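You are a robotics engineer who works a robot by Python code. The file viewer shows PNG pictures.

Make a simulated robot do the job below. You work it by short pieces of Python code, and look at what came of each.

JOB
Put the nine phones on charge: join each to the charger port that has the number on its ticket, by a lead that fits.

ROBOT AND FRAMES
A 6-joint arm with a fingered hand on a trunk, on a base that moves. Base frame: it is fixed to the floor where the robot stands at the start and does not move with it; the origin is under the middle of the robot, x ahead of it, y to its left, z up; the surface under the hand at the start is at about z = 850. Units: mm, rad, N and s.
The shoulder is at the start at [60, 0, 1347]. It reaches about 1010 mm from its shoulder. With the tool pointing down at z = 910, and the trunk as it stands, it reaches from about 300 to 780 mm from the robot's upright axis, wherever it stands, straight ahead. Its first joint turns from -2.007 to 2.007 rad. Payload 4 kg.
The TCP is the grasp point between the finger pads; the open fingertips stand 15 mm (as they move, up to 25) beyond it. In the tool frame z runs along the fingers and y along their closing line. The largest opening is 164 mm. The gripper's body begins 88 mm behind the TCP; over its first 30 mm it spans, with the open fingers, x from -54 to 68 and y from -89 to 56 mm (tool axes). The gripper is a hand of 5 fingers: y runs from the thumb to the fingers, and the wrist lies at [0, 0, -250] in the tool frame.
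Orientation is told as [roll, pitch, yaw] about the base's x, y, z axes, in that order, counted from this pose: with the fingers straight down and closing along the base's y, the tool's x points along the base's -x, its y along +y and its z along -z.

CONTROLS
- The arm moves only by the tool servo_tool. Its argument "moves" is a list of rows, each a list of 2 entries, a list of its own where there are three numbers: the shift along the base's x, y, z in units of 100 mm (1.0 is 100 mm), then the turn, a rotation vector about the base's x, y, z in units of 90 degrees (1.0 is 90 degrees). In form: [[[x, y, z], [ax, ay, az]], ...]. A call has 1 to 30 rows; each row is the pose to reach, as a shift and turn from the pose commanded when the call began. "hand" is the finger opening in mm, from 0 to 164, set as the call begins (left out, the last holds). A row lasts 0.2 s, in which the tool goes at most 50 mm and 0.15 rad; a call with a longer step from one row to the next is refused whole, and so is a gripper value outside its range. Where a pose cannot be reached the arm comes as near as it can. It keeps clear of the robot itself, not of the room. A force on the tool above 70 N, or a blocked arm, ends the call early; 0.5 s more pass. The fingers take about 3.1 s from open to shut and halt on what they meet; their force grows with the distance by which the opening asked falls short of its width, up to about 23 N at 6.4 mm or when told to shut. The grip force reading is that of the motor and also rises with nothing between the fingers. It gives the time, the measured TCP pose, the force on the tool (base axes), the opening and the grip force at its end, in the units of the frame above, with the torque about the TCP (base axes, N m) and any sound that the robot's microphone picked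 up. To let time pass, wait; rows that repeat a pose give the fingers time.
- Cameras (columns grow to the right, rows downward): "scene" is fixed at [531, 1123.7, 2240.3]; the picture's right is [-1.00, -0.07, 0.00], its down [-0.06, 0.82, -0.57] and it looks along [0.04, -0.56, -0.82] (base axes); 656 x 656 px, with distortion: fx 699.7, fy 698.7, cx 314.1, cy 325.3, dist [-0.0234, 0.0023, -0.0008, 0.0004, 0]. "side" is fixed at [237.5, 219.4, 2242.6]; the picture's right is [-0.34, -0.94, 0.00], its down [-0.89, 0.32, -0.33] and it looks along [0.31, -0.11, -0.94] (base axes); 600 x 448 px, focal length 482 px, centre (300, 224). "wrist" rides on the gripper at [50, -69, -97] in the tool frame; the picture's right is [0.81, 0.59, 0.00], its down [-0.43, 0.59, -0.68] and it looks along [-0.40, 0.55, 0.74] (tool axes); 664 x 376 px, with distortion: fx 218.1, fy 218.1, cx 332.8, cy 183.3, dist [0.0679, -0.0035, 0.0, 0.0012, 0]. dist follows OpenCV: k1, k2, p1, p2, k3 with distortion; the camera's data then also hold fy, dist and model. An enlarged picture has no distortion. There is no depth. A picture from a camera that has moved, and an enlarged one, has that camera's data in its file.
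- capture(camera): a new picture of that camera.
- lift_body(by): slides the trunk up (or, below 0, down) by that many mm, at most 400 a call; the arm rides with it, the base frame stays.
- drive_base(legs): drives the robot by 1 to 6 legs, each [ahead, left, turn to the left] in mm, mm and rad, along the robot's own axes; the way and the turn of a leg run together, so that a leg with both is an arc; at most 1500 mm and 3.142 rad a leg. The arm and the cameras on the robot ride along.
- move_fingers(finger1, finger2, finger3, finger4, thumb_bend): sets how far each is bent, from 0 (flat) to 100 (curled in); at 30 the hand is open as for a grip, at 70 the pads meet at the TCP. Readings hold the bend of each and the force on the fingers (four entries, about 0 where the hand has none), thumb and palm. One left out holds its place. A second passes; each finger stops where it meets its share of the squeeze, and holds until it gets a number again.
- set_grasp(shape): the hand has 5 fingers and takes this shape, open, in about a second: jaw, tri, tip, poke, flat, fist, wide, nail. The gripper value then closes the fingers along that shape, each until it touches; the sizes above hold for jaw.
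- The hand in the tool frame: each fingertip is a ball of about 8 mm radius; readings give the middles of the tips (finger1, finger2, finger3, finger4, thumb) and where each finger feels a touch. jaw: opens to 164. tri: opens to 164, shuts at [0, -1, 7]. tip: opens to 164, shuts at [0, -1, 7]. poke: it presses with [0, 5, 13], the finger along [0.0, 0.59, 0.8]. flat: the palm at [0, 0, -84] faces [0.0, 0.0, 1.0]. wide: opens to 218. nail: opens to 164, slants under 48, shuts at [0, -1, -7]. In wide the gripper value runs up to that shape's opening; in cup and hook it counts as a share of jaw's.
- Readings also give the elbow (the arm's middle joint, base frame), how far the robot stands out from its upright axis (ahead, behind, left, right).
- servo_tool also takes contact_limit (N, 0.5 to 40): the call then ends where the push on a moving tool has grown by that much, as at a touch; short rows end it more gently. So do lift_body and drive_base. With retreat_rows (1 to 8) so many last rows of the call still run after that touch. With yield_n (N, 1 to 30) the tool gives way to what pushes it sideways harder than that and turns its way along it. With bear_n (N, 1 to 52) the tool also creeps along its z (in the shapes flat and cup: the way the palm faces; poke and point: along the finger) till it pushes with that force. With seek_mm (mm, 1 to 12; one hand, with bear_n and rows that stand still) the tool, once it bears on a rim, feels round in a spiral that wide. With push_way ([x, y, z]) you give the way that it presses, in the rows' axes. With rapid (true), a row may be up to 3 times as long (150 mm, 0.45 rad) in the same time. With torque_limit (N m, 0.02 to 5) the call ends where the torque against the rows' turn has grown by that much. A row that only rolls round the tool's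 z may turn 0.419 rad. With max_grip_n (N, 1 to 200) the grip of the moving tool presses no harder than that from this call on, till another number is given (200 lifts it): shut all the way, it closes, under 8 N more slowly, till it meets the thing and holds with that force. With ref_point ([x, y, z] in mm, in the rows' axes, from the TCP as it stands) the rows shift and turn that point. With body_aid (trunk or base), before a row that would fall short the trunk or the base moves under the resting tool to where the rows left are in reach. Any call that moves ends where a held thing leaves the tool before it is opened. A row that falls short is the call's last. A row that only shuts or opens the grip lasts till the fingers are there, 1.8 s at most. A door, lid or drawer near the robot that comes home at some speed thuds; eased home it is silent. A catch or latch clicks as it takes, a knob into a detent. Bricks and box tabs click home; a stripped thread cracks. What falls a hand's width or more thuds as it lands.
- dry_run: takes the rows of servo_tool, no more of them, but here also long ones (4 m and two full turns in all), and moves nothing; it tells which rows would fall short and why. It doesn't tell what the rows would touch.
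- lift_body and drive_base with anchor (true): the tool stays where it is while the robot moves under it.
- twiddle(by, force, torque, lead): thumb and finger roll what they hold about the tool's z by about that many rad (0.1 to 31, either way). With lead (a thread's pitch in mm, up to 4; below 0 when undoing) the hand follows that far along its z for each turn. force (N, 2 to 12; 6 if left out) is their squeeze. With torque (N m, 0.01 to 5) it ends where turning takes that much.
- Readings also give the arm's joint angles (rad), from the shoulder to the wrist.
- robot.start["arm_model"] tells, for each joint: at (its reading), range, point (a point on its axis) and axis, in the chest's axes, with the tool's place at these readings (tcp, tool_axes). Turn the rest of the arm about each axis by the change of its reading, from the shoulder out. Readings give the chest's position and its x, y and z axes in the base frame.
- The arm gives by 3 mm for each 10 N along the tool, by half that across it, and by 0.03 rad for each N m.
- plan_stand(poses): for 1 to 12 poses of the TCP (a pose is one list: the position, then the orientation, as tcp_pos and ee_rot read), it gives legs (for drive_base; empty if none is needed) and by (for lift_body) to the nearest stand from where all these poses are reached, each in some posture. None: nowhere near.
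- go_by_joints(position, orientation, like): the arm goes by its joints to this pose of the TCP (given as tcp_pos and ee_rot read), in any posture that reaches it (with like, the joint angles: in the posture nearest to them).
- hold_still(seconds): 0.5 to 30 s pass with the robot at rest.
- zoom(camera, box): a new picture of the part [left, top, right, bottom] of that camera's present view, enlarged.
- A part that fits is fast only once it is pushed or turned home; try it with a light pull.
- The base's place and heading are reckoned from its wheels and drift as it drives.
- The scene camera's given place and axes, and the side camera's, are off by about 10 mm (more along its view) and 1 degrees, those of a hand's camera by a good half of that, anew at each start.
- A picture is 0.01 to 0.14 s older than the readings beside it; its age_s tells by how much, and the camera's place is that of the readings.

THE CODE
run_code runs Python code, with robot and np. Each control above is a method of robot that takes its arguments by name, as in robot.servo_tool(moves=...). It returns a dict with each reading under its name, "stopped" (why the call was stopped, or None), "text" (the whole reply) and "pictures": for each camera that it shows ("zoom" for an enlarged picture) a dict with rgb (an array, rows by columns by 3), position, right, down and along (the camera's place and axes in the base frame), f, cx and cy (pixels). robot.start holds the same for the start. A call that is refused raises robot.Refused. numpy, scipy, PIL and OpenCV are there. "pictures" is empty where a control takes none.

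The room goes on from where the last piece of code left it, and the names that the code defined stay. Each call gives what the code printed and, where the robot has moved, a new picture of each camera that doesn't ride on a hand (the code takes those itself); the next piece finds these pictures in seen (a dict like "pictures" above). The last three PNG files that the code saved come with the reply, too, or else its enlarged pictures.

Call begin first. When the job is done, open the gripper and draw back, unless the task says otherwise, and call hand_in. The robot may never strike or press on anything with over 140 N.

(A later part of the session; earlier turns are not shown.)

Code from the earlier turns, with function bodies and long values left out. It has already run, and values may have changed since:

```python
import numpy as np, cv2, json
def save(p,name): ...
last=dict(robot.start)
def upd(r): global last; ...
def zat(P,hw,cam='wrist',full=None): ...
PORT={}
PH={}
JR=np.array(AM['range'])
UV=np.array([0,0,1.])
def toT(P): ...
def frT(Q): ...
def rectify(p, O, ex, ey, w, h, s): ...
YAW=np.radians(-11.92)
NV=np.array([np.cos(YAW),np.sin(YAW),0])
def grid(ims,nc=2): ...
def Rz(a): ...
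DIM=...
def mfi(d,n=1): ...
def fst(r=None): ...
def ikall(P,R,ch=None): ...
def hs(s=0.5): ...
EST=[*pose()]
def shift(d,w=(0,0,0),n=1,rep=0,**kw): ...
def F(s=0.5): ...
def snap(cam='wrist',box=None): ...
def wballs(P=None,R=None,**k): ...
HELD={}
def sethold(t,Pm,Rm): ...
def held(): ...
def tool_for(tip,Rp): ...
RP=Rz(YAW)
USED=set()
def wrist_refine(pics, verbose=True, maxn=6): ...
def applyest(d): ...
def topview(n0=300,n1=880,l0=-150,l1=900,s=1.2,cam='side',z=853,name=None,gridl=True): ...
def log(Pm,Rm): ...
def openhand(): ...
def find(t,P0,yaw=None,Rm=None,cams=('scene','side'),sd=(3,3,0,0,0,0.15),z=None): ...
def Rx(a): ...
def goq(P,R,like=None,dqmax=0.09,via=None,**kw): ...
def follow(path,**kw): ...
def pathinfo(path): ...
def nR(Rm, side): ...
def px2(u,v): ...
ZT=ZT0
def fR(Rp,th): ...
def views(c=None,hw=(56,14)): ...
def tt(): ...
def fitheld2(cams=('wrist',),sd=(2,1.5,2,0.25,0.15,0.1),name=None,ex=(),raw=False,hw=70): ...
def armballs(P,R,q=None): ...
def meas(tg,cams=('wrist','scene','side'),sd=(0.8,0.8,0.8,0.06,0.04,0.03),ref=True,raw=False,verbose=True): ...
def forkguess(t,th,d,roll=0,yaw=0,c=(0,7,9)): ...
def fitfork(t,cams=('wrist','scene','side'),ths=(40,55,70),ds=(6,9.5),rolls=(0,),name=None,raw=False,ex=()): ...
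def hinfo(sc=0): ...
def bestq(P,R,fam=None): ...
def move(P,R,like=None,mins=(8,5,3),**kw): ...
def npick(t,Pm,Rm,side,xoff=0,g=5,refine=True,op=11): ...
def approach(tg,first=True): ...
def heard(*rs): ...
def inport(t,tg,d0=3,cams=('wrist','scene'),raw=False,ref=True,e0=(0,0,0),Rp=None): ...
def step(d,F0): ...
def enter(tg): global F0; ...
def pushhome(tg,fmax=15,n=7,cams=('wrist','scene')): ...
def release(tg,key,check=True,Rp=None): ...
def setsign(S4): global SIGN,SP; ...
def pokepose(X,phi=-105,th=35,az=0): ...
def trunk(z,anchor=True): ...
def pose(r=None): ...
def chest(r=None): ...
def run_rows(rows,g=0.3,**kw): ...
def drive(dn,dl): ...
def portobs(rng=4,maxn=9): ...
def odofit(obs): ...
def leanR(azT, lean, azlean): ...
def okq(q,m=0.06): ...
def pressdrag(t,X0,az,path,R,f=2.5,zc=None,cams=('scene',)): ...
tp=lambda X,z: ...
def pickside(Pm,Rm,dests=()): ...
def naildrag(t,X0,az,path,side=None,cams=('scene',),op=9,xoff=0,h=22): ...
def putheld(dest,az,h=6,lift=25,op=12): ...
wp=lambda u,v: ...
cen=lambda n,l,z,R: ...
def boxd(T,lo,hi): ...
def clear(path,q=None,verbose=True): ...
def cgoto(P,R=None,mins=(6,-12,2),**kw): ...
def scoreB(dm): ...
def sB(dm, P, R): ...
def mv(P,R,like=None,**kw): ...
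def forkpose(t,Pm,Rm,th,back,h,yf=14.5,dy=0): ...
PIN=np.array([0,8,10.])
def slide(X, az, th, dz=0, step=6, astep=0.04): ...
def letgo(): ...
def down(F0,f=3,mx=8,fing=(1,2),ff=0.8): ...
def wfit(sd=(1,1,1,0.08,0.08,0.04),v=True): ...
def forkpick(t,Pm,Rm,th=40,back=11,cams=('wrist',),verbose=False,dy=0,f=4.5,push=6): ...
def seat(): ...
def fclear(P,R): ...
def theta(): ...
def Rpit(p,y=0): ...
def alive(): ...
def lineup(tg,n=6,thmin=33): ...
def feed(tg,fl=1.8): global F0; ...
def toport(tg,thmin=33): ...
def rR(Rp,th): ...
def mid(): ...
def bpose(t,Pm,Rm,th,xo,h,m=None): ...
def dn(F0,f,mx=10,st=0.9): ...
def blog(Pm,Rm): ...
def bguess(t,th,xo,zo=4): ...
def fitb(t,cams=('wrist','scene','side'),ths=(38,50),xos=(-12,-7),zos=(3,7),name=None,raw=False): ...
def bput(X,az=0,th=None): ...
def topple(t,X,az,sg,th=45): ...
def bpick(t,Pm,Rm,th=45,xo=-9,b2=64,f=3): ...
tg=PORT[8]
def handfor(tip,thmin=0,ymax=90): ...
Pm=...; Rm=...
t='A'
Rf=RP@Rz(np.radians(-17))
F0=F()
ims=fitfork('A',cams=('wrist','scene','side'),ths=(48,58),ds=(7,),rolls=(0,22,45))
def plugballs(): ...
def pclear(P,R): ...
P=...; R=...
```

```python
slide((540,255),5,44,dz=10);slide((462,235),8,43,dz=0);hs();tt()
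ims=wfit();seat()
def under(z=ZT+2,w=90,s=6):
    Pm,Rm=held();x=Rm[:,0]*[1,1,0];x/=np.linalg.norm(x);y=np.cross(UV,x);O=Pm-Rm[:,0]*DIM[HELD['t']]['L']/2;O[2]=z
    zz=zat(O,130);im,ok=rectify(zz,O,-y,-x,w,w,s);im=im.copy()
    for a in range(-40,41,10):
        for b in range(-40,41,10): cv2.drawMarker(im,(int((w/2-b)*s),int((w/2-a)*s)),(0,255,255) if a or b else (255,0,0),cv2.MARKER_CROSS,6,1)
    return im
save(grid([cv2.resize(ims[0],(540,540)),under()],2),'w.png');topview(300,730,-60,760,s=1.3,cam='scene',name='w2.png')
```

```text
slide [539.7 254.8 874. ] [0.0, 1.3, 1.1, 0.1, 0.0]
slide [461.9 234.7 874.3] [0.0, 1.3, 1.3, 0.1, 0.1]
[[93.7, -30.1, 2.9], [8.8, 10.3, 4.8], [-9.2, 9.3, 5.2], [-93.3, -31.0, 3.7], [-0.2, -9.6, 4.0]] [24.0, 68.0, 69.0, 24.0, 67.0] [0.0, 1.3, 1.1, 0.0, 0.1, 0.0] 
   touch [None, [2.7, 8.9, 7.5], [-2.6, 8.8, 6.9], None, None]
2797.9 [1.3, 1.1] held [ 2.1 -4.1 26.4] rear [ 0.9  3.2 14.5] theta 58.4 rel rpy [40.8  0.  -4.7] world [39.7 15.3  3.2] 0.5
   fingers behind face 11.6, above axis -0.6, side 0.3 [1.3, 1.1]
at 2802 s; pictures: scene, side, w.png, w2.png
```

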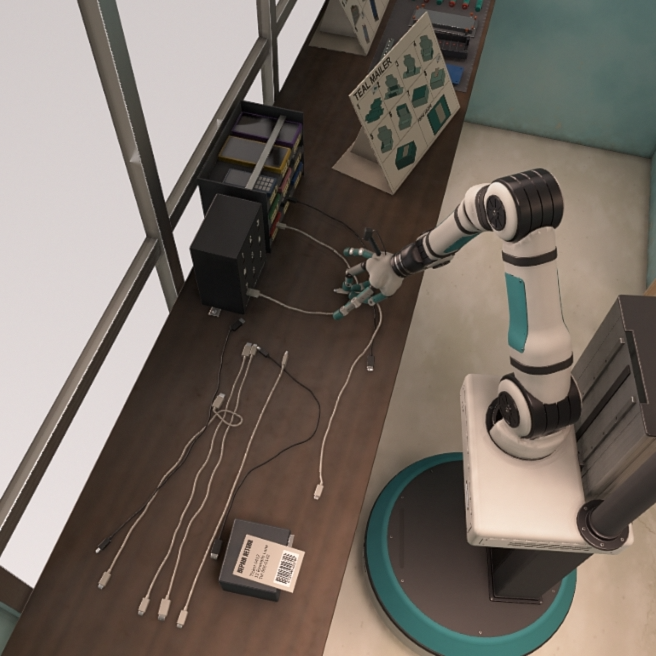

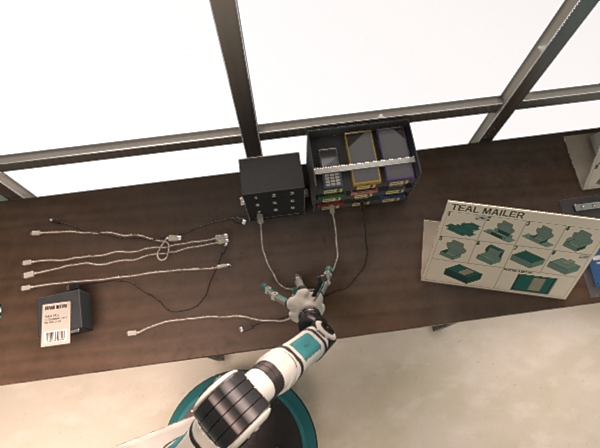

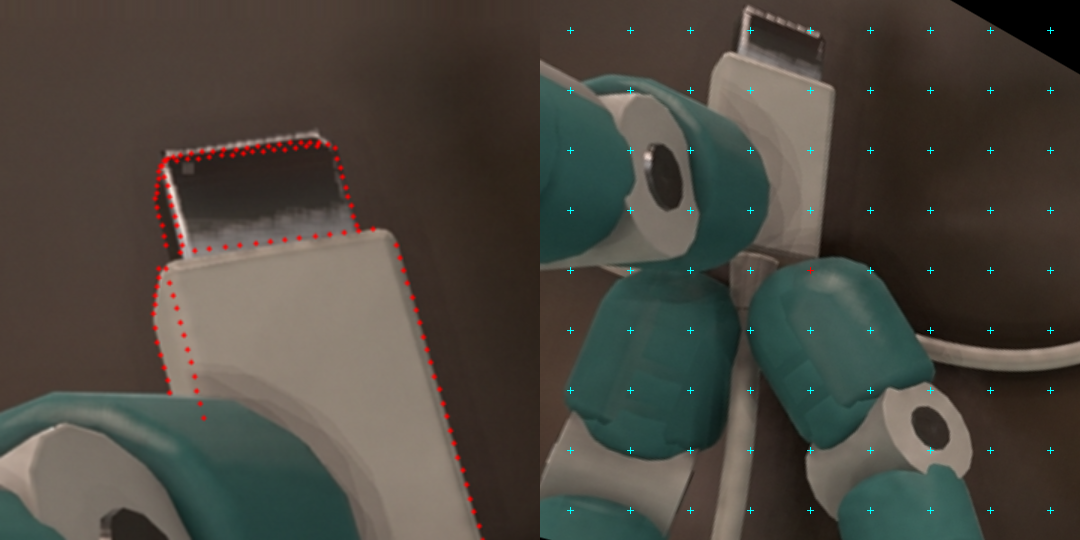

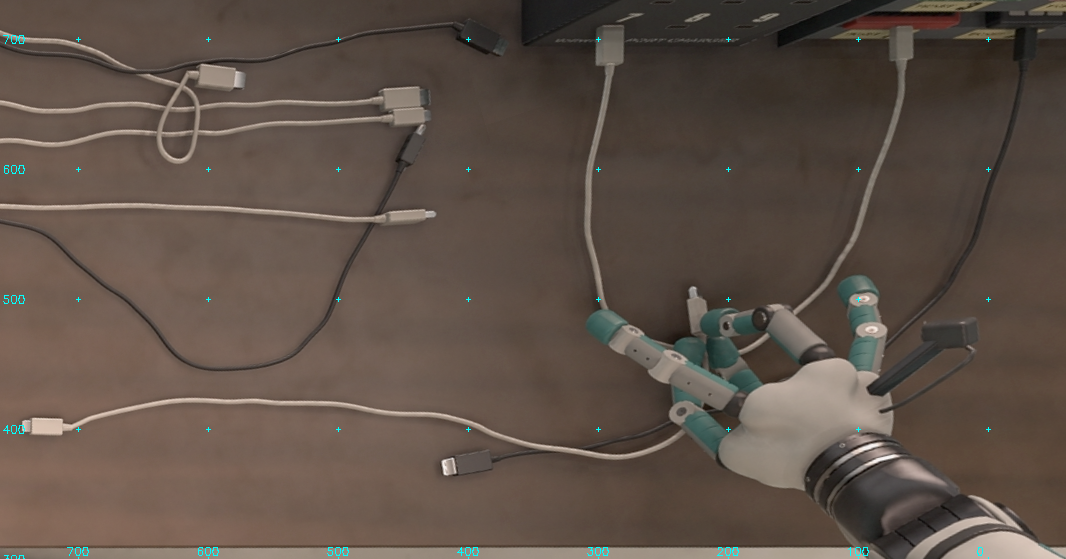

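```python
x=held()[1][:,0]*[1,1,0];x/=np.linalg.norm(x)
shift(-x*11.5,n=3,rep=1);shift([0,0,-7],n=2,rep=1);F0=F();ims=[]
for k in range(9):
    shift([0,0,-1.3],rep=1,g=0.1);Fm=F()-F0;print(round(toT(EST[0]+EST[1]@mid())[2]-ZT,1),Fm.round(1),last['finger forces'][:5])
    if k%3==2: ims+=wfit(sd=(1,1,1,0.25,0.12,0.05))
    if Fm[2]>3: break
ims+=wfit(sd=(1,1,1,0.25,0.12,0.05));seat();tt()
save(grid(ims,len(ims)),'w.png');save(under(),'w2.png')
```

```text
18.1 [-0.3  0.2 -0. ] [0.0, 1.4, 1.3, 0.0, 0.0]
16.9 [ 0.2 -0.1 -0.4] [0.1, 1.3, 1.3, 0.1, 0.1]
15.8 [ 0.2 -0.4 -0. ] [0.0, 1.3, 1.3, 0.0, 0.0]
2811.3 [1.3, 1.3] held [ 2.2 -4.8 27.6] rear [ 1.4  1.4 15. ] theta 63.7 rel rpy [40.1  0.  -3.4] world [39.1 20.6  4.3] 0.51
14.5 [ 0.1 -0.1  0. ] [0.1, 1.3, 1.2, 0.0, 0.0]
13.2 [ 0.4 -0.4  0.1] [0.1, 1.3, 1.1, 0.1, 0.1]
12.0 [-0.1 -0.3  0.4] [0.0, 1.3, 1.4, 0.0, 0.0]
2816.3 [1.3, 1.4] held [ 1.9 -6.5 26.4] rear [ 2.2 -0.6 13.7] theta 64.9 rel rpy [30.3  0.   1.2] world [31.  21.8  9.5] 0.49
10.8 [-0.1  0.3  0.4] [0.0, 1.3, 1.3, 0.1, 0.2]
9.6 [0.4 0.2 0.8] [0.0, 1.4, 1.3, 0.1, 0.1]
8.9 [-0.   0.1  0.5] [0.0, 1.3, 1.4, 0.0, 0.0]
2819.7 [1.3, 1.4] held [ 0.1 -7.6 23.6] rear [-0.5  2.6 14.1] theta 42.9 rel rpy [26.1  0.  -2.4] world [26.4 -0.2  5.8] 0.57
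2819.7 [1.3, 1.4] held [ 0.7 -8.3 22.3] rear [-0.3  2.5 13.3] theta 39.8 rel rpy [23.3  0.  -4.1] world [23.8 -3.2  4. ] 0.65
   fingers behind face 10.3, above axis 2.6, side 0.1 [1.3, 1.4]
[[93.7, -30.1, 2.9], [9.3, 9.9, 4.7], [-9.1, 7.9, 5.0], [-93.3, -31.0, 3.7], [-0.2, -9.6, 4.0]] [24.0, 69.0, 69.0, 24.0, 67.0] [0.0, 1.3, 1.4, 0.0, 0.0, 0.0] 
   touch [None, [1.5, 7.9, 6.2], [-2.1, 8.0, 6.4], None, None]
at 2820 s; pictures: scene, side, w.png, w2.png
```

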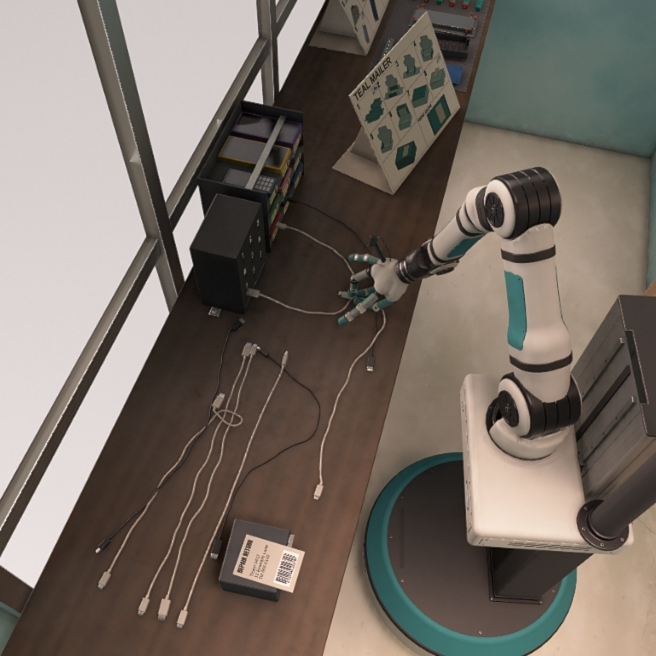

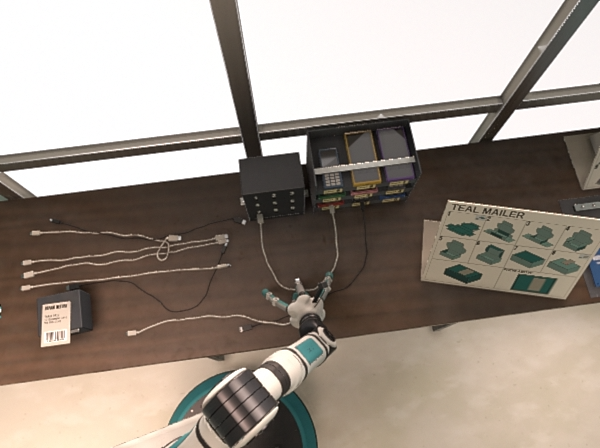

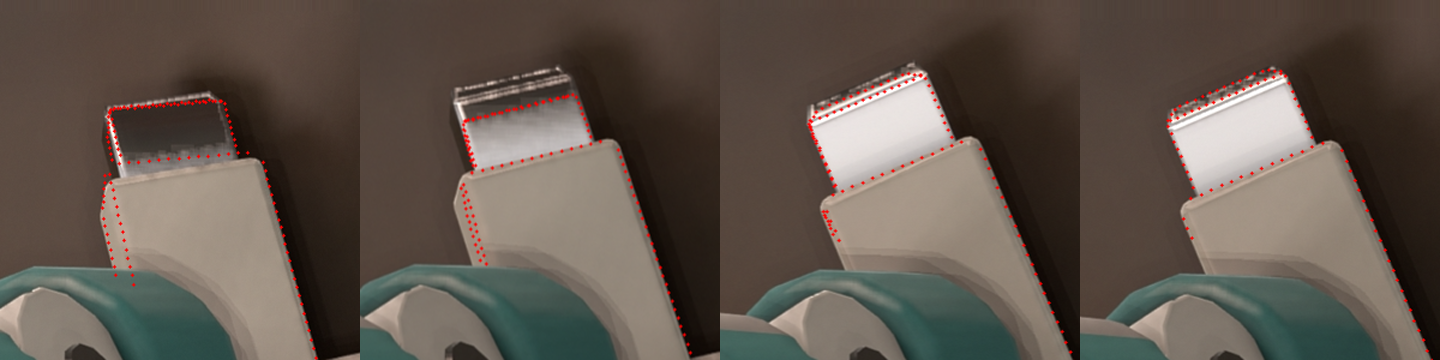

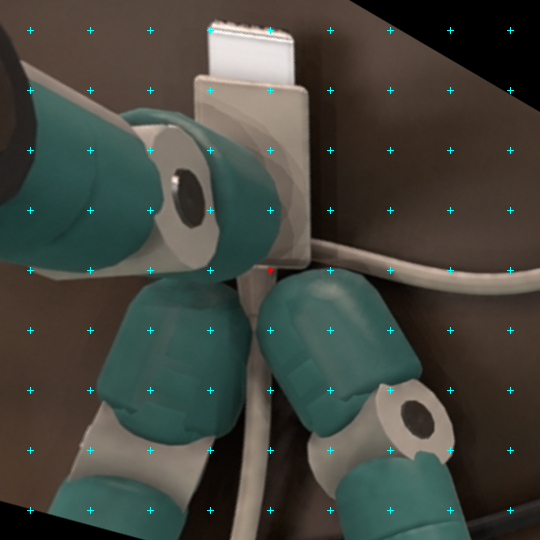

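```python
ims=[]
for k in range(7):
    shift([0,0,-1.0],rep=1,g=0.1);Fm=F()-F0;print(round(toT(EST[0]+EST[1]@mid())[2]-ZT,1),Fm.round(1),last['finger forces'][:5])
    if k%2==1: ims+=wfit(sd=(1,1,1,0.25,0.12,0.05))
    if Fm[2]>3.5: break
ims+=wfit(sd=(1,1,1,0.25,0.12,0.05));seat();tt()
shift([0,0,12],n=3,rep=1);hs();ims+=wfit(sd=(1,1,1,0.25,0.12,0.05));seat();tt()
save(grid(ims,len(ims)),'w.png')
```

```text
8.5 [-0.2 -0.   1.8] [0.0, 3.0, 1.7, 0.0, 0.1]
8.6 [-0.8 -0.3  3.6] [0.1, 4.0, 2.1, 0.0, 0.2]
2822.3 [4.0, 2.1] held [ 0.2 -9.7 21.6] rear [ 0.2  0.1 11.5] theta 46.0 rel rpy [20.2  0.   0.4] world [20.4  2.9  8.4] 0.68
2822.3 [4.0, 2.1] held [ 0.2 -9.7 21.5] rear [ 0.3  0.  11.4] theta 46.0 rel rpy [20.9  0.   0.4] world [21.1  2.9  8.5] 0.67
   fingers behind face 10.5, above axis -0.5, side -0.3 [4.0, 2.1]
[[93.7, -30.1, 2.9], [9.5, 7.7, 4.0], [-9.6, 7.4, 4.2], [-93.3, -31.0, 3.7], [-0.2, -9.6, 4.0]] [24.0, 70.0, 70.0, 24.0, 67.0] [0.1, 4.0, 2.1, 0.0, 0.2, 0.0] 
   touch [None, [5.9, 11.5, 7.9], [-2.8, 7.9, 8.4], None, None]
2824.1 [1.3, 1.3] held [ 3.1 -7.5 21.7] rear [ 1.3  1.6 11.2] theta 49.2 rel rpy [27.5  0.  -7.4] world [27.   6.1  0.6] 0.64
   fingers behind face 9.1, above axis -0.9, side 0.9 [1.3, 1.3]
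[[93.7, -30.1, 2.9], [9.5, 9.0, 4.8], [-8.5, 7.9, 5.4], [-93.3, -31.0, 3.7], [-0.2, -9.6, 4.0]] [24.0, 69.0, 69.0, 24.0, 67.0] [0.1, 1.3, 1.3, 0.0, 0.0, 0.0] 
   touch [None, [2.4, 7.3, 6.7], [-1.4, 8.4, 7.7], None, None]
at 2825 s; pictures: scene, side, w.png
```

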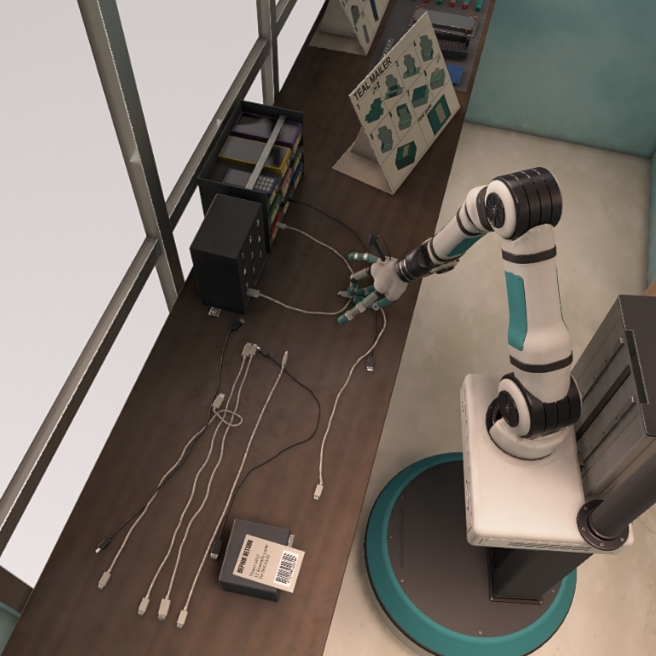

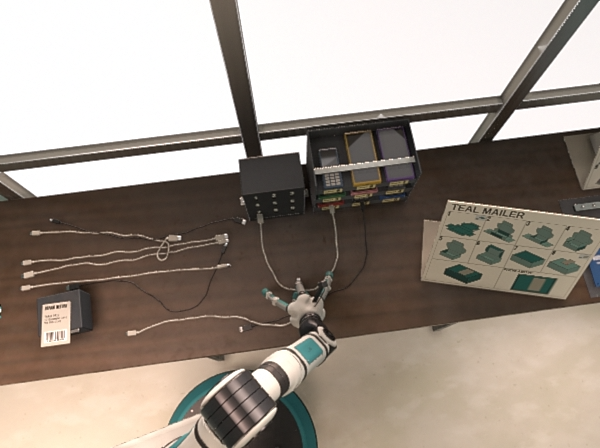

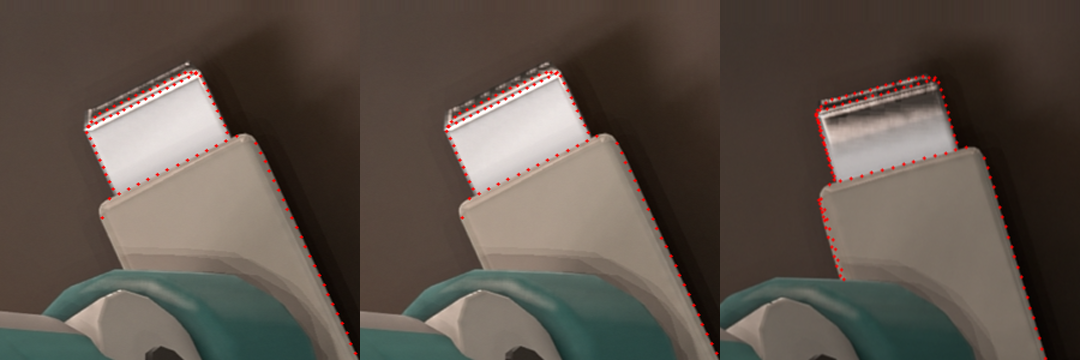

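```python
print(np.round(last['joint angles'],2),JR.round(2))
for az in(15,40,60):
    R=fR(RP@Rz(np.radians(az)),43);P=frT([362,392,864])-R@mid();print(az,[q.round(2).tolist() for q in ikall(P,R)])
slide((590,265),3,48,dz=22);hs();applyest(wrist_refine(None,True))
ims=fitfork('A',cams=('wrist','scene','side'),ths=(48,56),ds=(9,),rolls=(10,28));seat()
for d in(-20,0,9):
    P,R=tool_for(tg+NV*d,RP);print(d,pclear(P,R),fclear(P,R),[q.round(2).tolist() for q in ikall(P,R)])
save(grid(ims,3),'w.png')
```

```text
[ 1.19  0.54  0.    2.2  -1.59 -0.66 -2.52] [[-1.95  1.95]
 [-0.31  2.71]
 [ 0.    0.  ]
 [ 0.03  2.57]
 [-2.86  2.86]
 [-1.41  1.41]
 [-3.    3.  ]]
15 []
40 [[1.17, 0.41, 0.0, 2.47, -1.91, -0.81, -2.77], [1.17, 0.41, 0.0, 2.47, 1.23, 0.81, 0.37]]
60 [[1.13, 0.49, 0.0, 2.3, -2.24, -0.93, -2.73], [1.13, 0.49, 0.0, 2.3, 0.9, 0.93, 0.41]]
slide [589.5 264.6 882.9] [0.0, 1.3, 1.2, 0.0, 0.0]
ports [('c', 8)] corr [ 0.26 -0.62 -0.  ] [ 0.1  0.  -0.8] res [ 0. -0.]
[0.45, 0.44, 0.43, 0.35]
held [ 3.  -6.7 22.7] rear [ 0.8  2.7 12.6] theta 47.2 rel rpy [31.6 -0.  -9.2] world [31.8 -0.6 -6.2] 0.46
   fingers behind face 9.3, above axis 1.3, side 0.6 [1.3, 1.2]
-20 ([(37, 30.0), (38, 30.1), (36, 33.0)], 'table', np.float64(19.1)) [(0, 17.9), (1, 26.1), (2, 34.2), (38, 41.0)] [[0.69, 0.56, 0.0, 2.08, -0.27, -0.38, 2.57]]
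0 ([(37, 23.4), (38, 24.5), (36, 25.9)], 'table', np.float64(19.1)) [(0, -2.1), (1, 6.1), (2, 14.2), (38, 21.0)] [[0.67, 0.59, 0.0, 2.02, -0.25, -0.35, 2.56]]
9 ([(37, 23.1), (38, 24.5), (36, 25.4)], 'table', np.float64(19.1)) [(0, -9.5), (1, -2.9), (2, 5.2), (38, 12.0)] [[0.66, 0.6, 0.0, 1.99, -0.24, -0.34, 2.56]]
at 2837 s; pictures: scene, side, w.png
```

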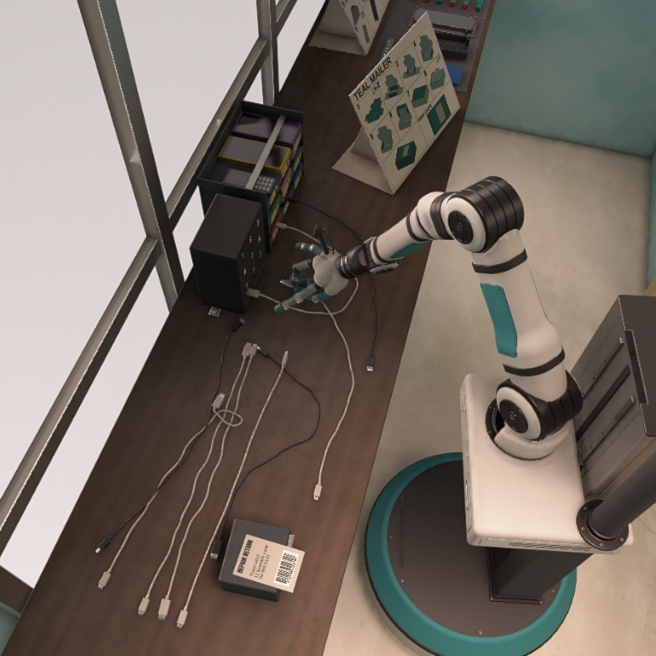

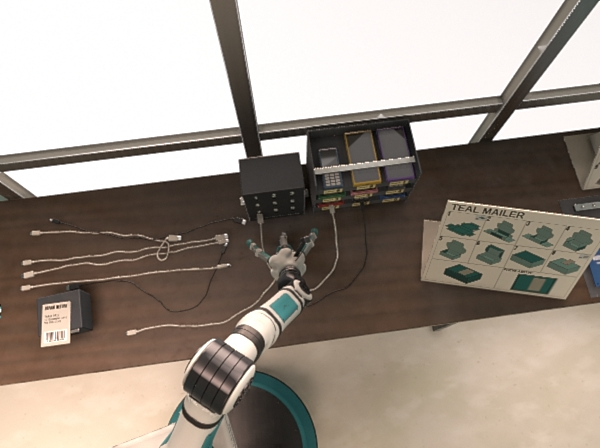

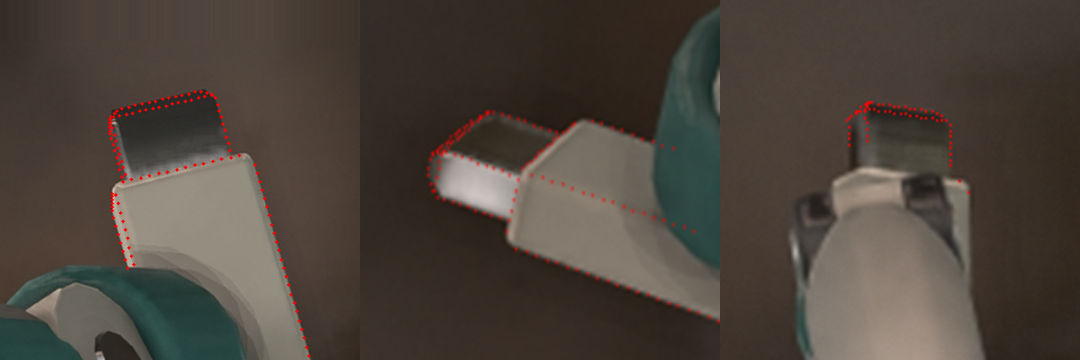

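```python
slide((492,235),5,42,dz=-14)
F0=F();dn(F0,1.5,mx=14,st=1.2);Pm,Rm=held()
shift([0,0,0],rep=2,hand=22);shift([0,0,16],n=2,rep=1);hs();HELD.clear()
res=[]
for ro in(0,40):
    a=find('A',Pm,Rm=RP@Rx(np.radians(ro)),cams=('wrist',),sd=(3,3,0.01,0.15,0.001,0.15),z=854+ro/11);res.append(a)
save(grid(res[0][2]+res[1][2],2),'w.png');save(zat(Pm,30,'scene'),'w2.png')
```

```text
slide [491.7 234.6 868.6] [0.0, 1.4, 1.2, 0.0, 0.0]
find A [509.4  229.72 854.  ] [ 5.9  0.3 -6.2] 0.25
find A [509.4  229.91 853.92] [32.3  3.3 -4.6] 0.22
at 2863 s; pictures: scene, side, w.png, w2.png
```

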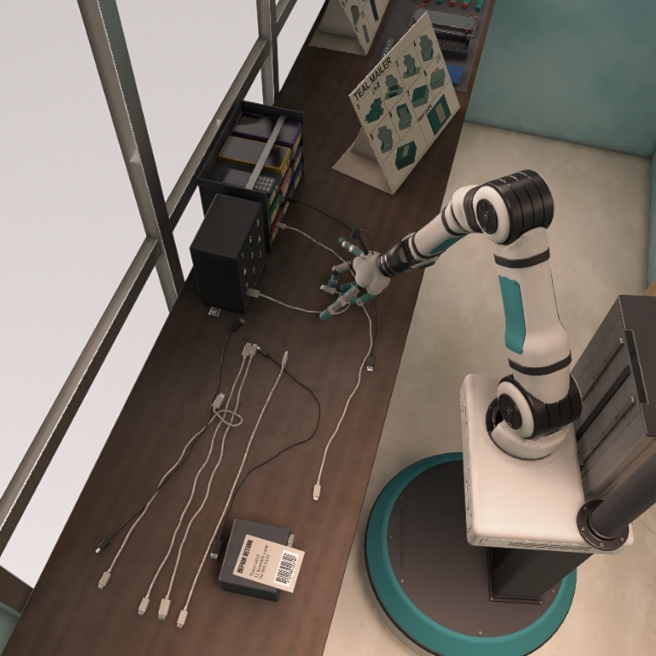

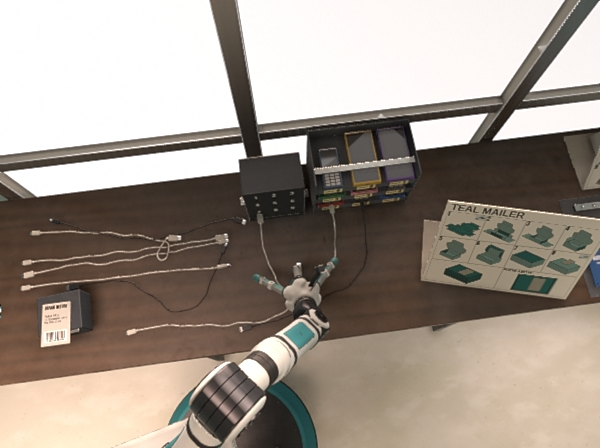

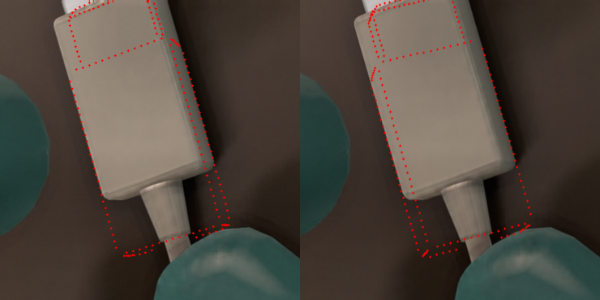

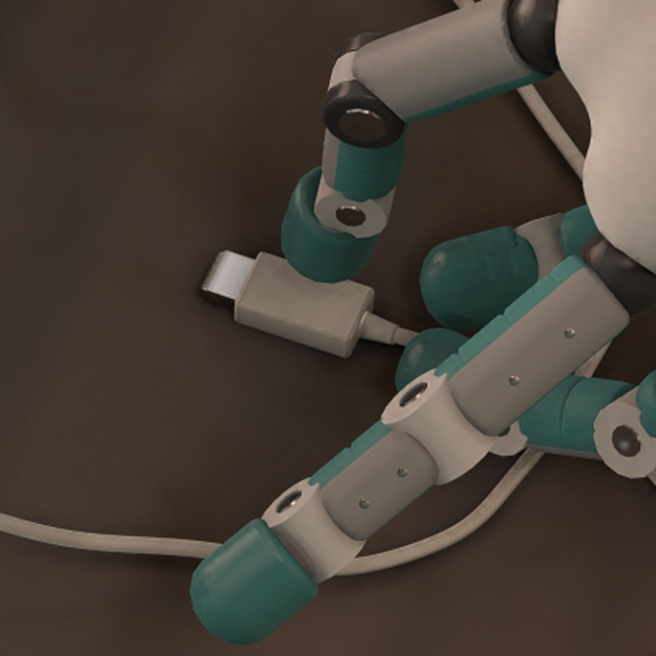

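```python
Pm,Rm,ims=find('A',frT([518.5,229,854]),yaw=YAW-0.1,cams=('wrist',),sd=(3,3,0,0,0,0.1))
Pm,Rm=forkpick('A',Pm,Rm,th=42,push=5,f=3)
shift([0,0,7],n=2,rep=1);hs();tt()
ims=wfit(sd=(2,1,1,0.05,0.15,0.05));seat()
Pm,Rm=held();rear=toT(Pm-Rm[:,0]*14);print(rear)
slide(toT(EST[0]+EST[1]@PIN)[:2]+np.array([459.5,235])-rear[:2],5,42)
ims+=wfit(sd=(2,1,1,0.05,0.15,0.05));seat()
save(grid([cv2.resize(i,(540,540)) for i in ims]+[under()],3),'w.png')
```

```text
find A [517.71 228.86 854.  ] [ 0.   0.  -5.5] 0.55
find A [517.95 230.09 854.  ] [ 0.  0. -6.] 0.59
b [71.0, 70.0, 67.0] f [3.0, 3.0, 0.0] tips [[-16.3, -8.4, 4.6], [-17.1, 8.3, 4.3], [-4.4, -0.8, 15.6]] touch [[-16.9, -4.2, -2.6], [-17.5, 6.1, -1.8], None] F [-1.1  0.5  4.5]
[[93.9, -30.3, 2.8], [8.2, 8.1, 5.5], [-8.3, 8.2, 5.3], [-93.4, -30.7, 3.1], [0.7, -10.6, 4.1]] [23.0, 70.0, 70.0, 23.0, 67.0] [0.1, 0.7, 0.6, 0.0, 0.1, 0.0] 
   touch [None, [2.3, 8.3, 9.1], [-1.2, 8.9, 9.5], None, None]
2892.0 [0.7, 0.6] held [ 2.6 -7.3 24.3] rear [ 3.1 -1.9 11.3] theta 67.5 rel rpy [ 6.2 -0.   1.9] world [ 7.1 25.5 -3.9] 0.46
   fingers behind face 9.2, above axis -7.4, side -2.7 [0.7, 0.6]
[513.32 227.28 865.06]
slide [451.8 239.1 859.2] [0.0, 0.7, 0.6, 0.0, 0.0]
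2896.6 [0.7, 0.6] held [ 1.8 -6.6 25.1] rear [ 2.3 -0.8 12.4] theta 65.2 rel rpy [ 5.5 -0.   2.3] world [ 6.5 23.3  7.5] 0.53
   fingers behind face 10.0, above axis -5.2, side -2.8 [0.7, 0.6]
at 2898 s; pictures: scene, side, w.png
```

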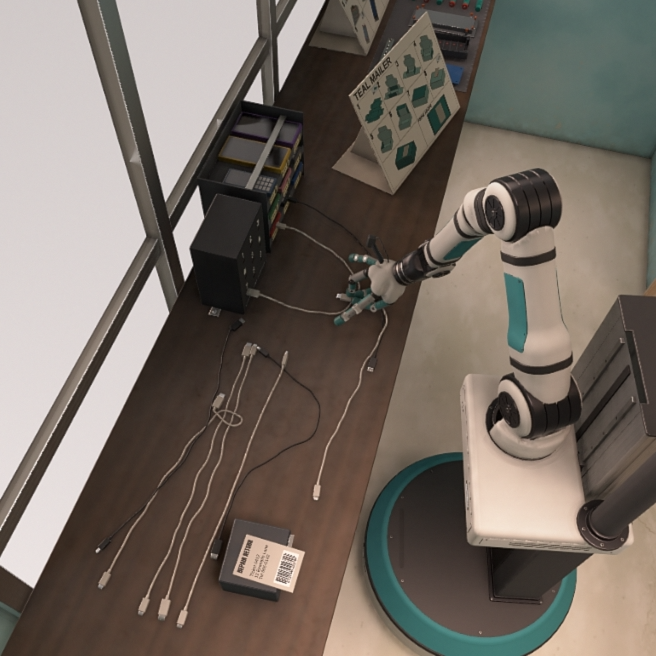

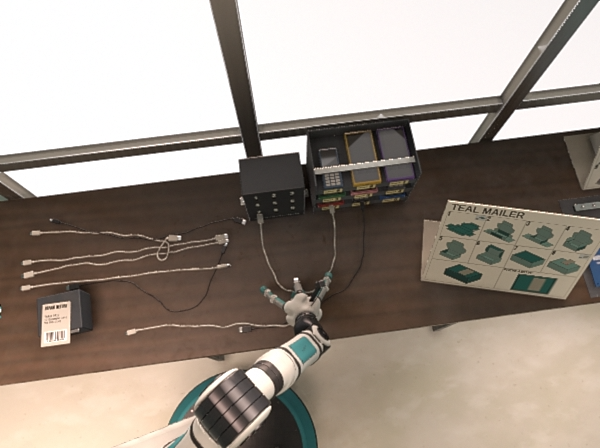

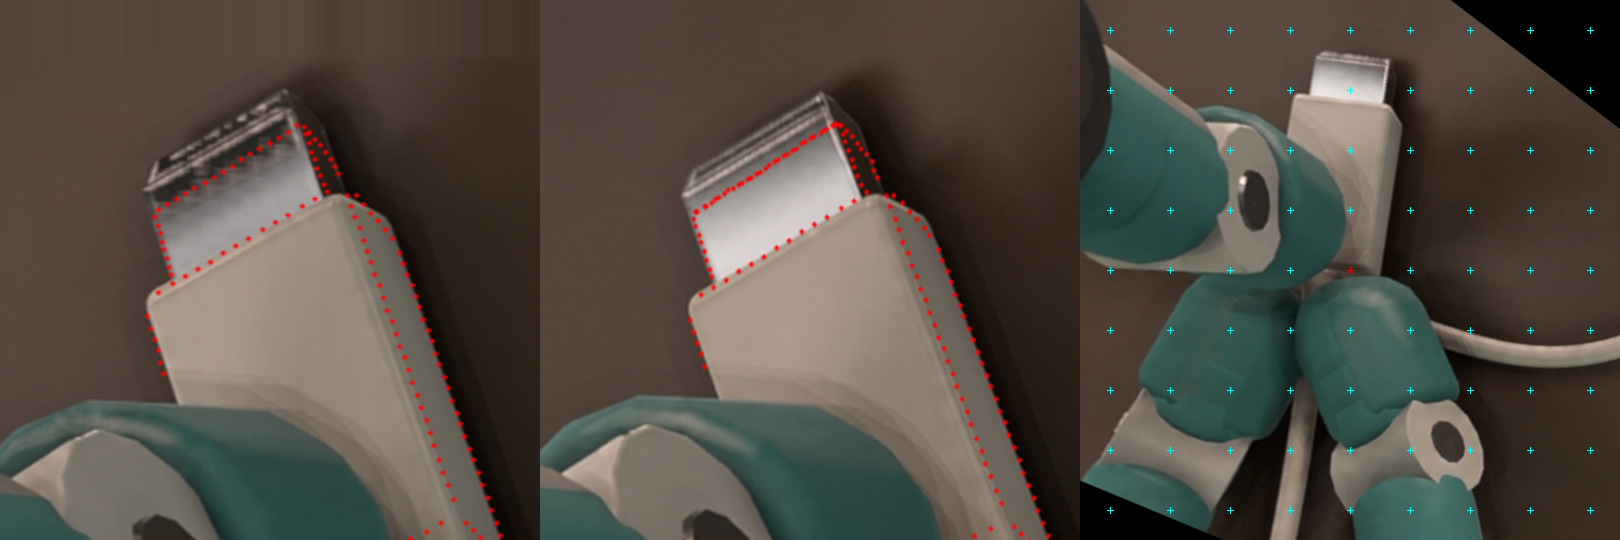

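```python
x=EST[1][:,2]*[1,1,0];x/=np.linalg.norm(x)
shift([0,0,8],n=2,rep=1);shift(-x*9.5,n=3,rep=1);shift([0,0,-7],n=2,rep=1);F0=F();u1=under()
for k in range(12):
    shift([0,0,-1.2],rep=1,g=0.1);Fm=F()-F0;print(round(toT(EST[0]+EST[1]@mid())[2]-ZT,1),Fm.round(1),last['finger forces'][:5])
    if Fm[2]>3.5: break
tt();u2=under();shift([0,0,14],n=3,rep=1);hs();tt()
slide((600,270),0,46,dz=28);applyest(wrist_refine(None,True));tt()
ims=fitfork('A',cams=('wrist','scene','side'),ths=(42,54),ds=(9,));seat()
save(grid([u1,u2],2),'w2.png');save(grid(ims,3),'w.png')
```

```text
13.7 [-0.3 -0.3 -0. ] [0.0, 0.7, 0.6, 0.0, 0.0]
12.3 [ 0.5 -0.3 -0.4] [0.0, 0.9, 0.8, 0.0, 0.1]
11.1 [0.1 0.1 0. ] [0.0, 1.0, 0.6, 0.1, 0.0]
9.8 [-0.3  0.3  0.5] [0.0, 0.9, 0.9, 0.1, 0.1]
9.9 [-0.6 -0.4  1.6] [0.0, 2.4, 1.5, 0.0, 0.0]
9.0 [-0.7 -0.6  2.5] [0.0, 3.4, 2.2, 0.0, 0.0]
8.7 [-0.7 -0.8  3.8] [0.0, 3.8, 2.8, 0.1, 0.1]
[[93.9, -30.3, 2.8], [7.2, 5.9, 4.0], [-6.5, 5.4, 3.0], [-93.4, -30.7, 3.1], [0.7, -10.6, 4.1]] [23.0, 71.0, 71.0, 23.0, 67.0] [0.0, 3.8, 2.8, 0.1, 0.1, 0.0] 
   touch [None, [4.6, 9.9, 10.5], [-2.9, 9.1, 10.1], None, None]
[[93.9, -30.3, 2.8], [7.7, 7.8, 4.9], [-6.8, 8.6, 3.2], [-93.4, -30.7, 3.1], [0.7, -10.6, 4.1]] [23.0, 70.0, 70.0, 23.0, 67.0] [0.0, 1.1, 0.9, 0.0, 0.1, 0.0] 
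   touch [None, [0.2, 9.6, 9.8], [-2.5, 8.9, 11.2], None, None]
slide [600.4 270.2 883.7] [0.0, 1.0, 0.9, 0.0, 0.1]
ports [('c', 8), ('c', 4)] corr [ 1.28  0.34 -0.64] [-0.1  1.   0.1] res [-0.  0.  0. -0.]
[[93.9, -30.3, 2.8], [7.7, 7.8, 4.9], [-6.8, 8.6, 3.2], [-93.4, -30.7, 3.1], [0.7, -10.6, 4.1]] [23.0, 70.0, 70.0, 23.0, 67.0] [0.0, 1.0, 0.9, 0.0, 0.1, 0.0] 
   touch [None, [1.9, 9.2, 11.1], [-2.4, 9.4, 10.7], None, None]
[0.46, 0.43]
held [ 0.5 -7.9 24.6] rear [-0.5  3.6 16.6] theta 34.8 rel rpy [ 3.5  0.  -4. ] world [  4.1 -10.9  -4. ] 0.44
   fingers behind face 10.9, above axis 7.7, side 1.2 [1.0, 0.9]
at 2926 s; pictures: scene, side, w2.png, w.png
```

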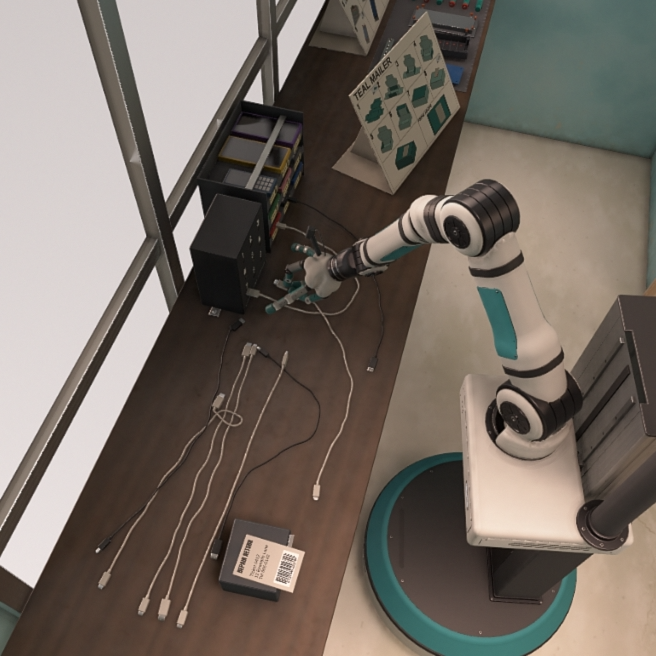

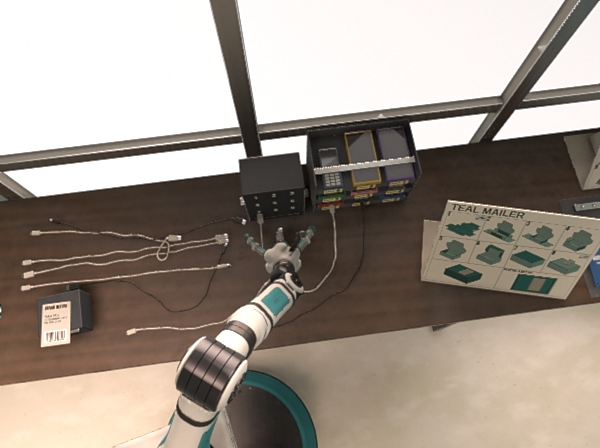

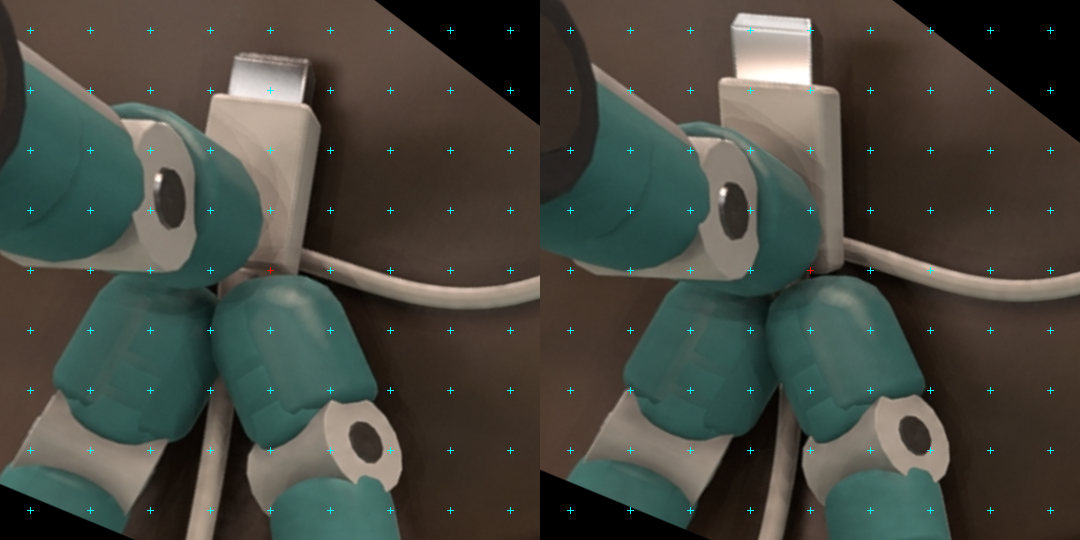

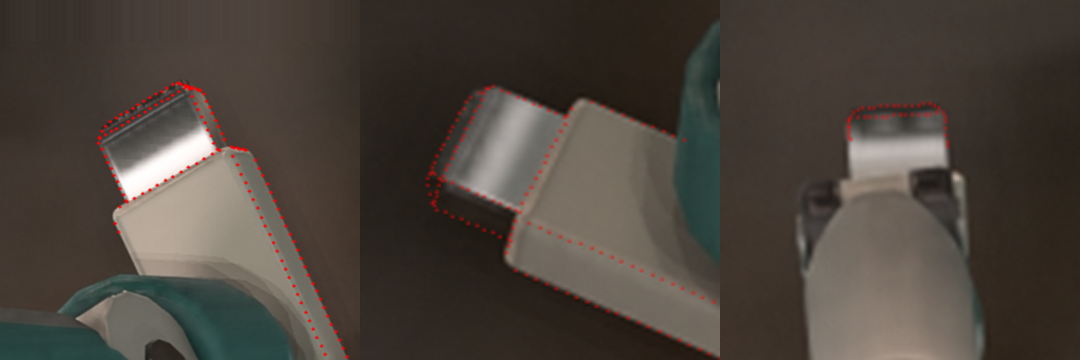

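```python
slide((560,260),3,36,dz=-16);slide((447,238),5,29)
ims=wfit(sd=(1,1,1,0.05,0.06,0.05));seat()
u1=under();print(round(toT(EST[0]+EST[1]@mid())[2]-ZT,1))
save(grid([cv2.resize(ims[0],(540,540)),u1],2),'w.png')
```

```text
slide [559.5 260.  867.6] [0.1, 1.1, 0.9, 0.1, 0.0]
slide [446.9 237.6 867.5] [0.1, 1.0, 0.9, 0.1, 0.0]
2936.2 [1.0, 0.9] held [-0.1 -7.9 25.2] rear [-0.2  2.7 16. ] theta 41.1 rel rpy [ 3.5  0.  -0.6] world [ 3.3 12.1  4.3] 0.55
   fingers behind face 12.0, above axis 5.4, side 0.5 [1.0, 0.9]
22.6
at 2939 s; pictures: scene, side, w.png
```

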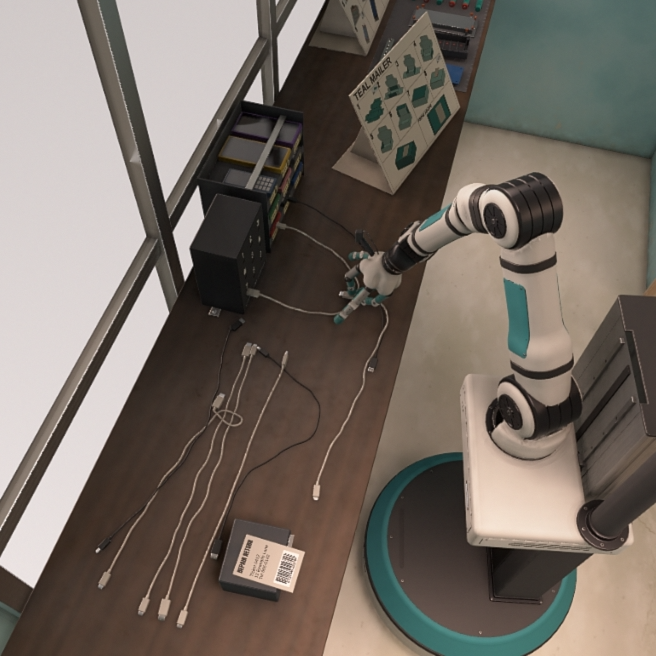

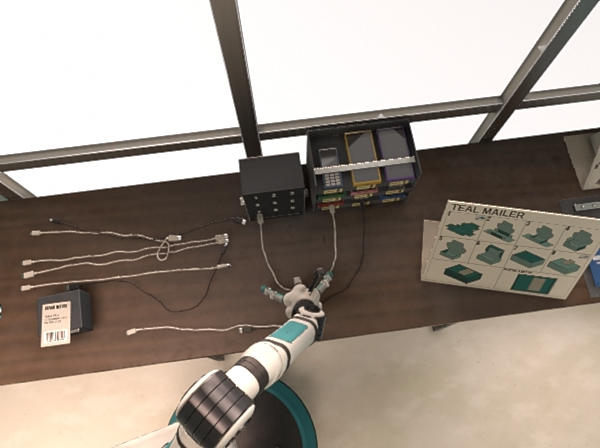

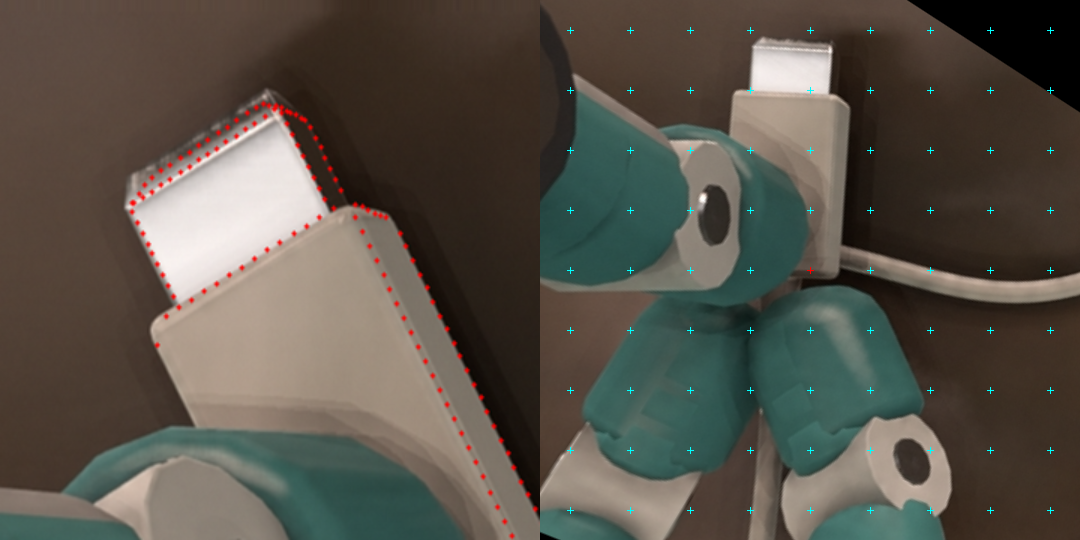

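```python
x=EST[1][:,2]*[1,1,0];x/=np.linalg.norm(x)
shift(x*3.2+[0,0,-6],n=3,rep=1);F0=F();u1=under()
for k in range(12):
    shift([0,0,-1.2],rep=1,g=0.1);Fm=F()-F0;print(round(toT(EST[0]+EST[1]@mid())[2]-ZT,1),Fm.round(1),last['finger forces'][:5],last['fingertips'][1:3])
    if Fm[2]>4: break
tt();u2=under();shift([0,0,14],n=3,rep=1);hs();tt()
slide((600,270),0,42,dz=10);applyest(wrist_refine(None,True));tt()
ims=fitfork('A',cams=('wrist','scene','side'),ths=(34,46),ds=(9,));seat()
save(grid([u1,u2],2),'w2.png');save(grid(ims,3),'w.png')
```

```text
15.8 [-0.3  0.   0. ] [0.0, 1.0, 1.1, 0.0, 0.1] [[7.7, 7.8, 4.9], [-6.8, 8.6, 3.2]]
14.7 [-0.1 -0.   0.6] [0.0, 0.8, 1.0, 0.0, 0.0] [[7.7, 7.8, 4.9], [-6.8, 8.6, 3.2]]
13.6 [-0.3 -0.  -0.2] [0.1, 0.6, 0.8, 0.0, 0.0] [[7.7, 7.8, 4.9], [-6.8, 8.6, 3.2]]
12.5 [-0.4 -0.3  0.6] [0.0, 0.5, 0.8, 0.0, 0.0] [[7.7, 7.8, 4.9], [-6.8, 8.6, 3.2]]
11.2 [-0.4 -0.1  1.9] [0.1, 1.5, 1.9, 0.0, 1.0] [[6.9, 7.1, 4.6], [-6.7, 7.3, 5.0]]
10.6 [-0.2 -0.1  3.8] [0.0, 1.9, 2.0, 0.0, 2.0] [[6.9, 7.1, 4.6], [-5.4, 6.4, 4.3]]
9.8 [-0.7 -0.8  4.7] [0.1, 2.1, 2.2, 0.0, 2.3] [[7.2, 7.4, 4.1], [-5.4, 6.4, 4.3]]
[[94.3, -29.8, 2.9], [7.2, 7.4, 4.1], [-5.4, 6.4, 4.3], [-93.3, -30.0, 2.4], [-0.1, -7.8, 3.7]] [23.0, 70.0, 70.0, 23.0, 68.0] [0.1, 2.1, 2.2, 0.0, 2.3, 0.0] 
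   touch [None, [2.1, 7.0, 10.1], [-0.8, 8.0, 10.7], None, [-0.4, -9.1, 13.0]]
[[94.3, -29.8, 2.9], [7.1, 7.6, 5.0], [-5.4, 6.4, 4.3], [-93.3, -30.0, 2.4], [-0.1, -7.8, 3.7]] [23.0, 70.0, 70.0, 24.0, 68.0] [0.2, 1.7, 2.1, 0.1, 0.0, 0.1] 
   touch [None, [3.2, 7.9, 11.3], [-0.7, 8.0, 12.1], None, None]
slide [600.1 269.7 870.2] [0.1, 2.0, 2.0, 0.0, 0.0]
ports [('c', 8)] corr [ 0.47 -0.32  0.33] [ 0.  -0.3 -0.4] res [-0. -0.]
[[94.3, -29.8, 2.9], [7.1, 7.6, 5.0], [-5.4, 6.4, 4.3], [-93.3, -30.0, 2.4], [-0.1, -7.8, 3.7]] [23.0, 70.0, 70.0, 24.0, 68.0] [0.1, 2.0, 2.0, 0.0, 0.0, 0.1] 
   touch [None, [1.7, 8.1, 11.9], [-1.0, 8.5, 12.5], None, None]
[0.5, 0.24]
held [ -0.4 -11.8  20.2] rear [-0.6  1.2 15. ] theta 21.7 rel rpy [-0.   0.  -0.8] world [  0.2 -20.3  -0.7] 0.48
   fingers behind face 9.2, above axis 7.5, side 1.5 [2.0, 2.0]
at 2961 s; pictures: scene, side, w2.png, w.png
```

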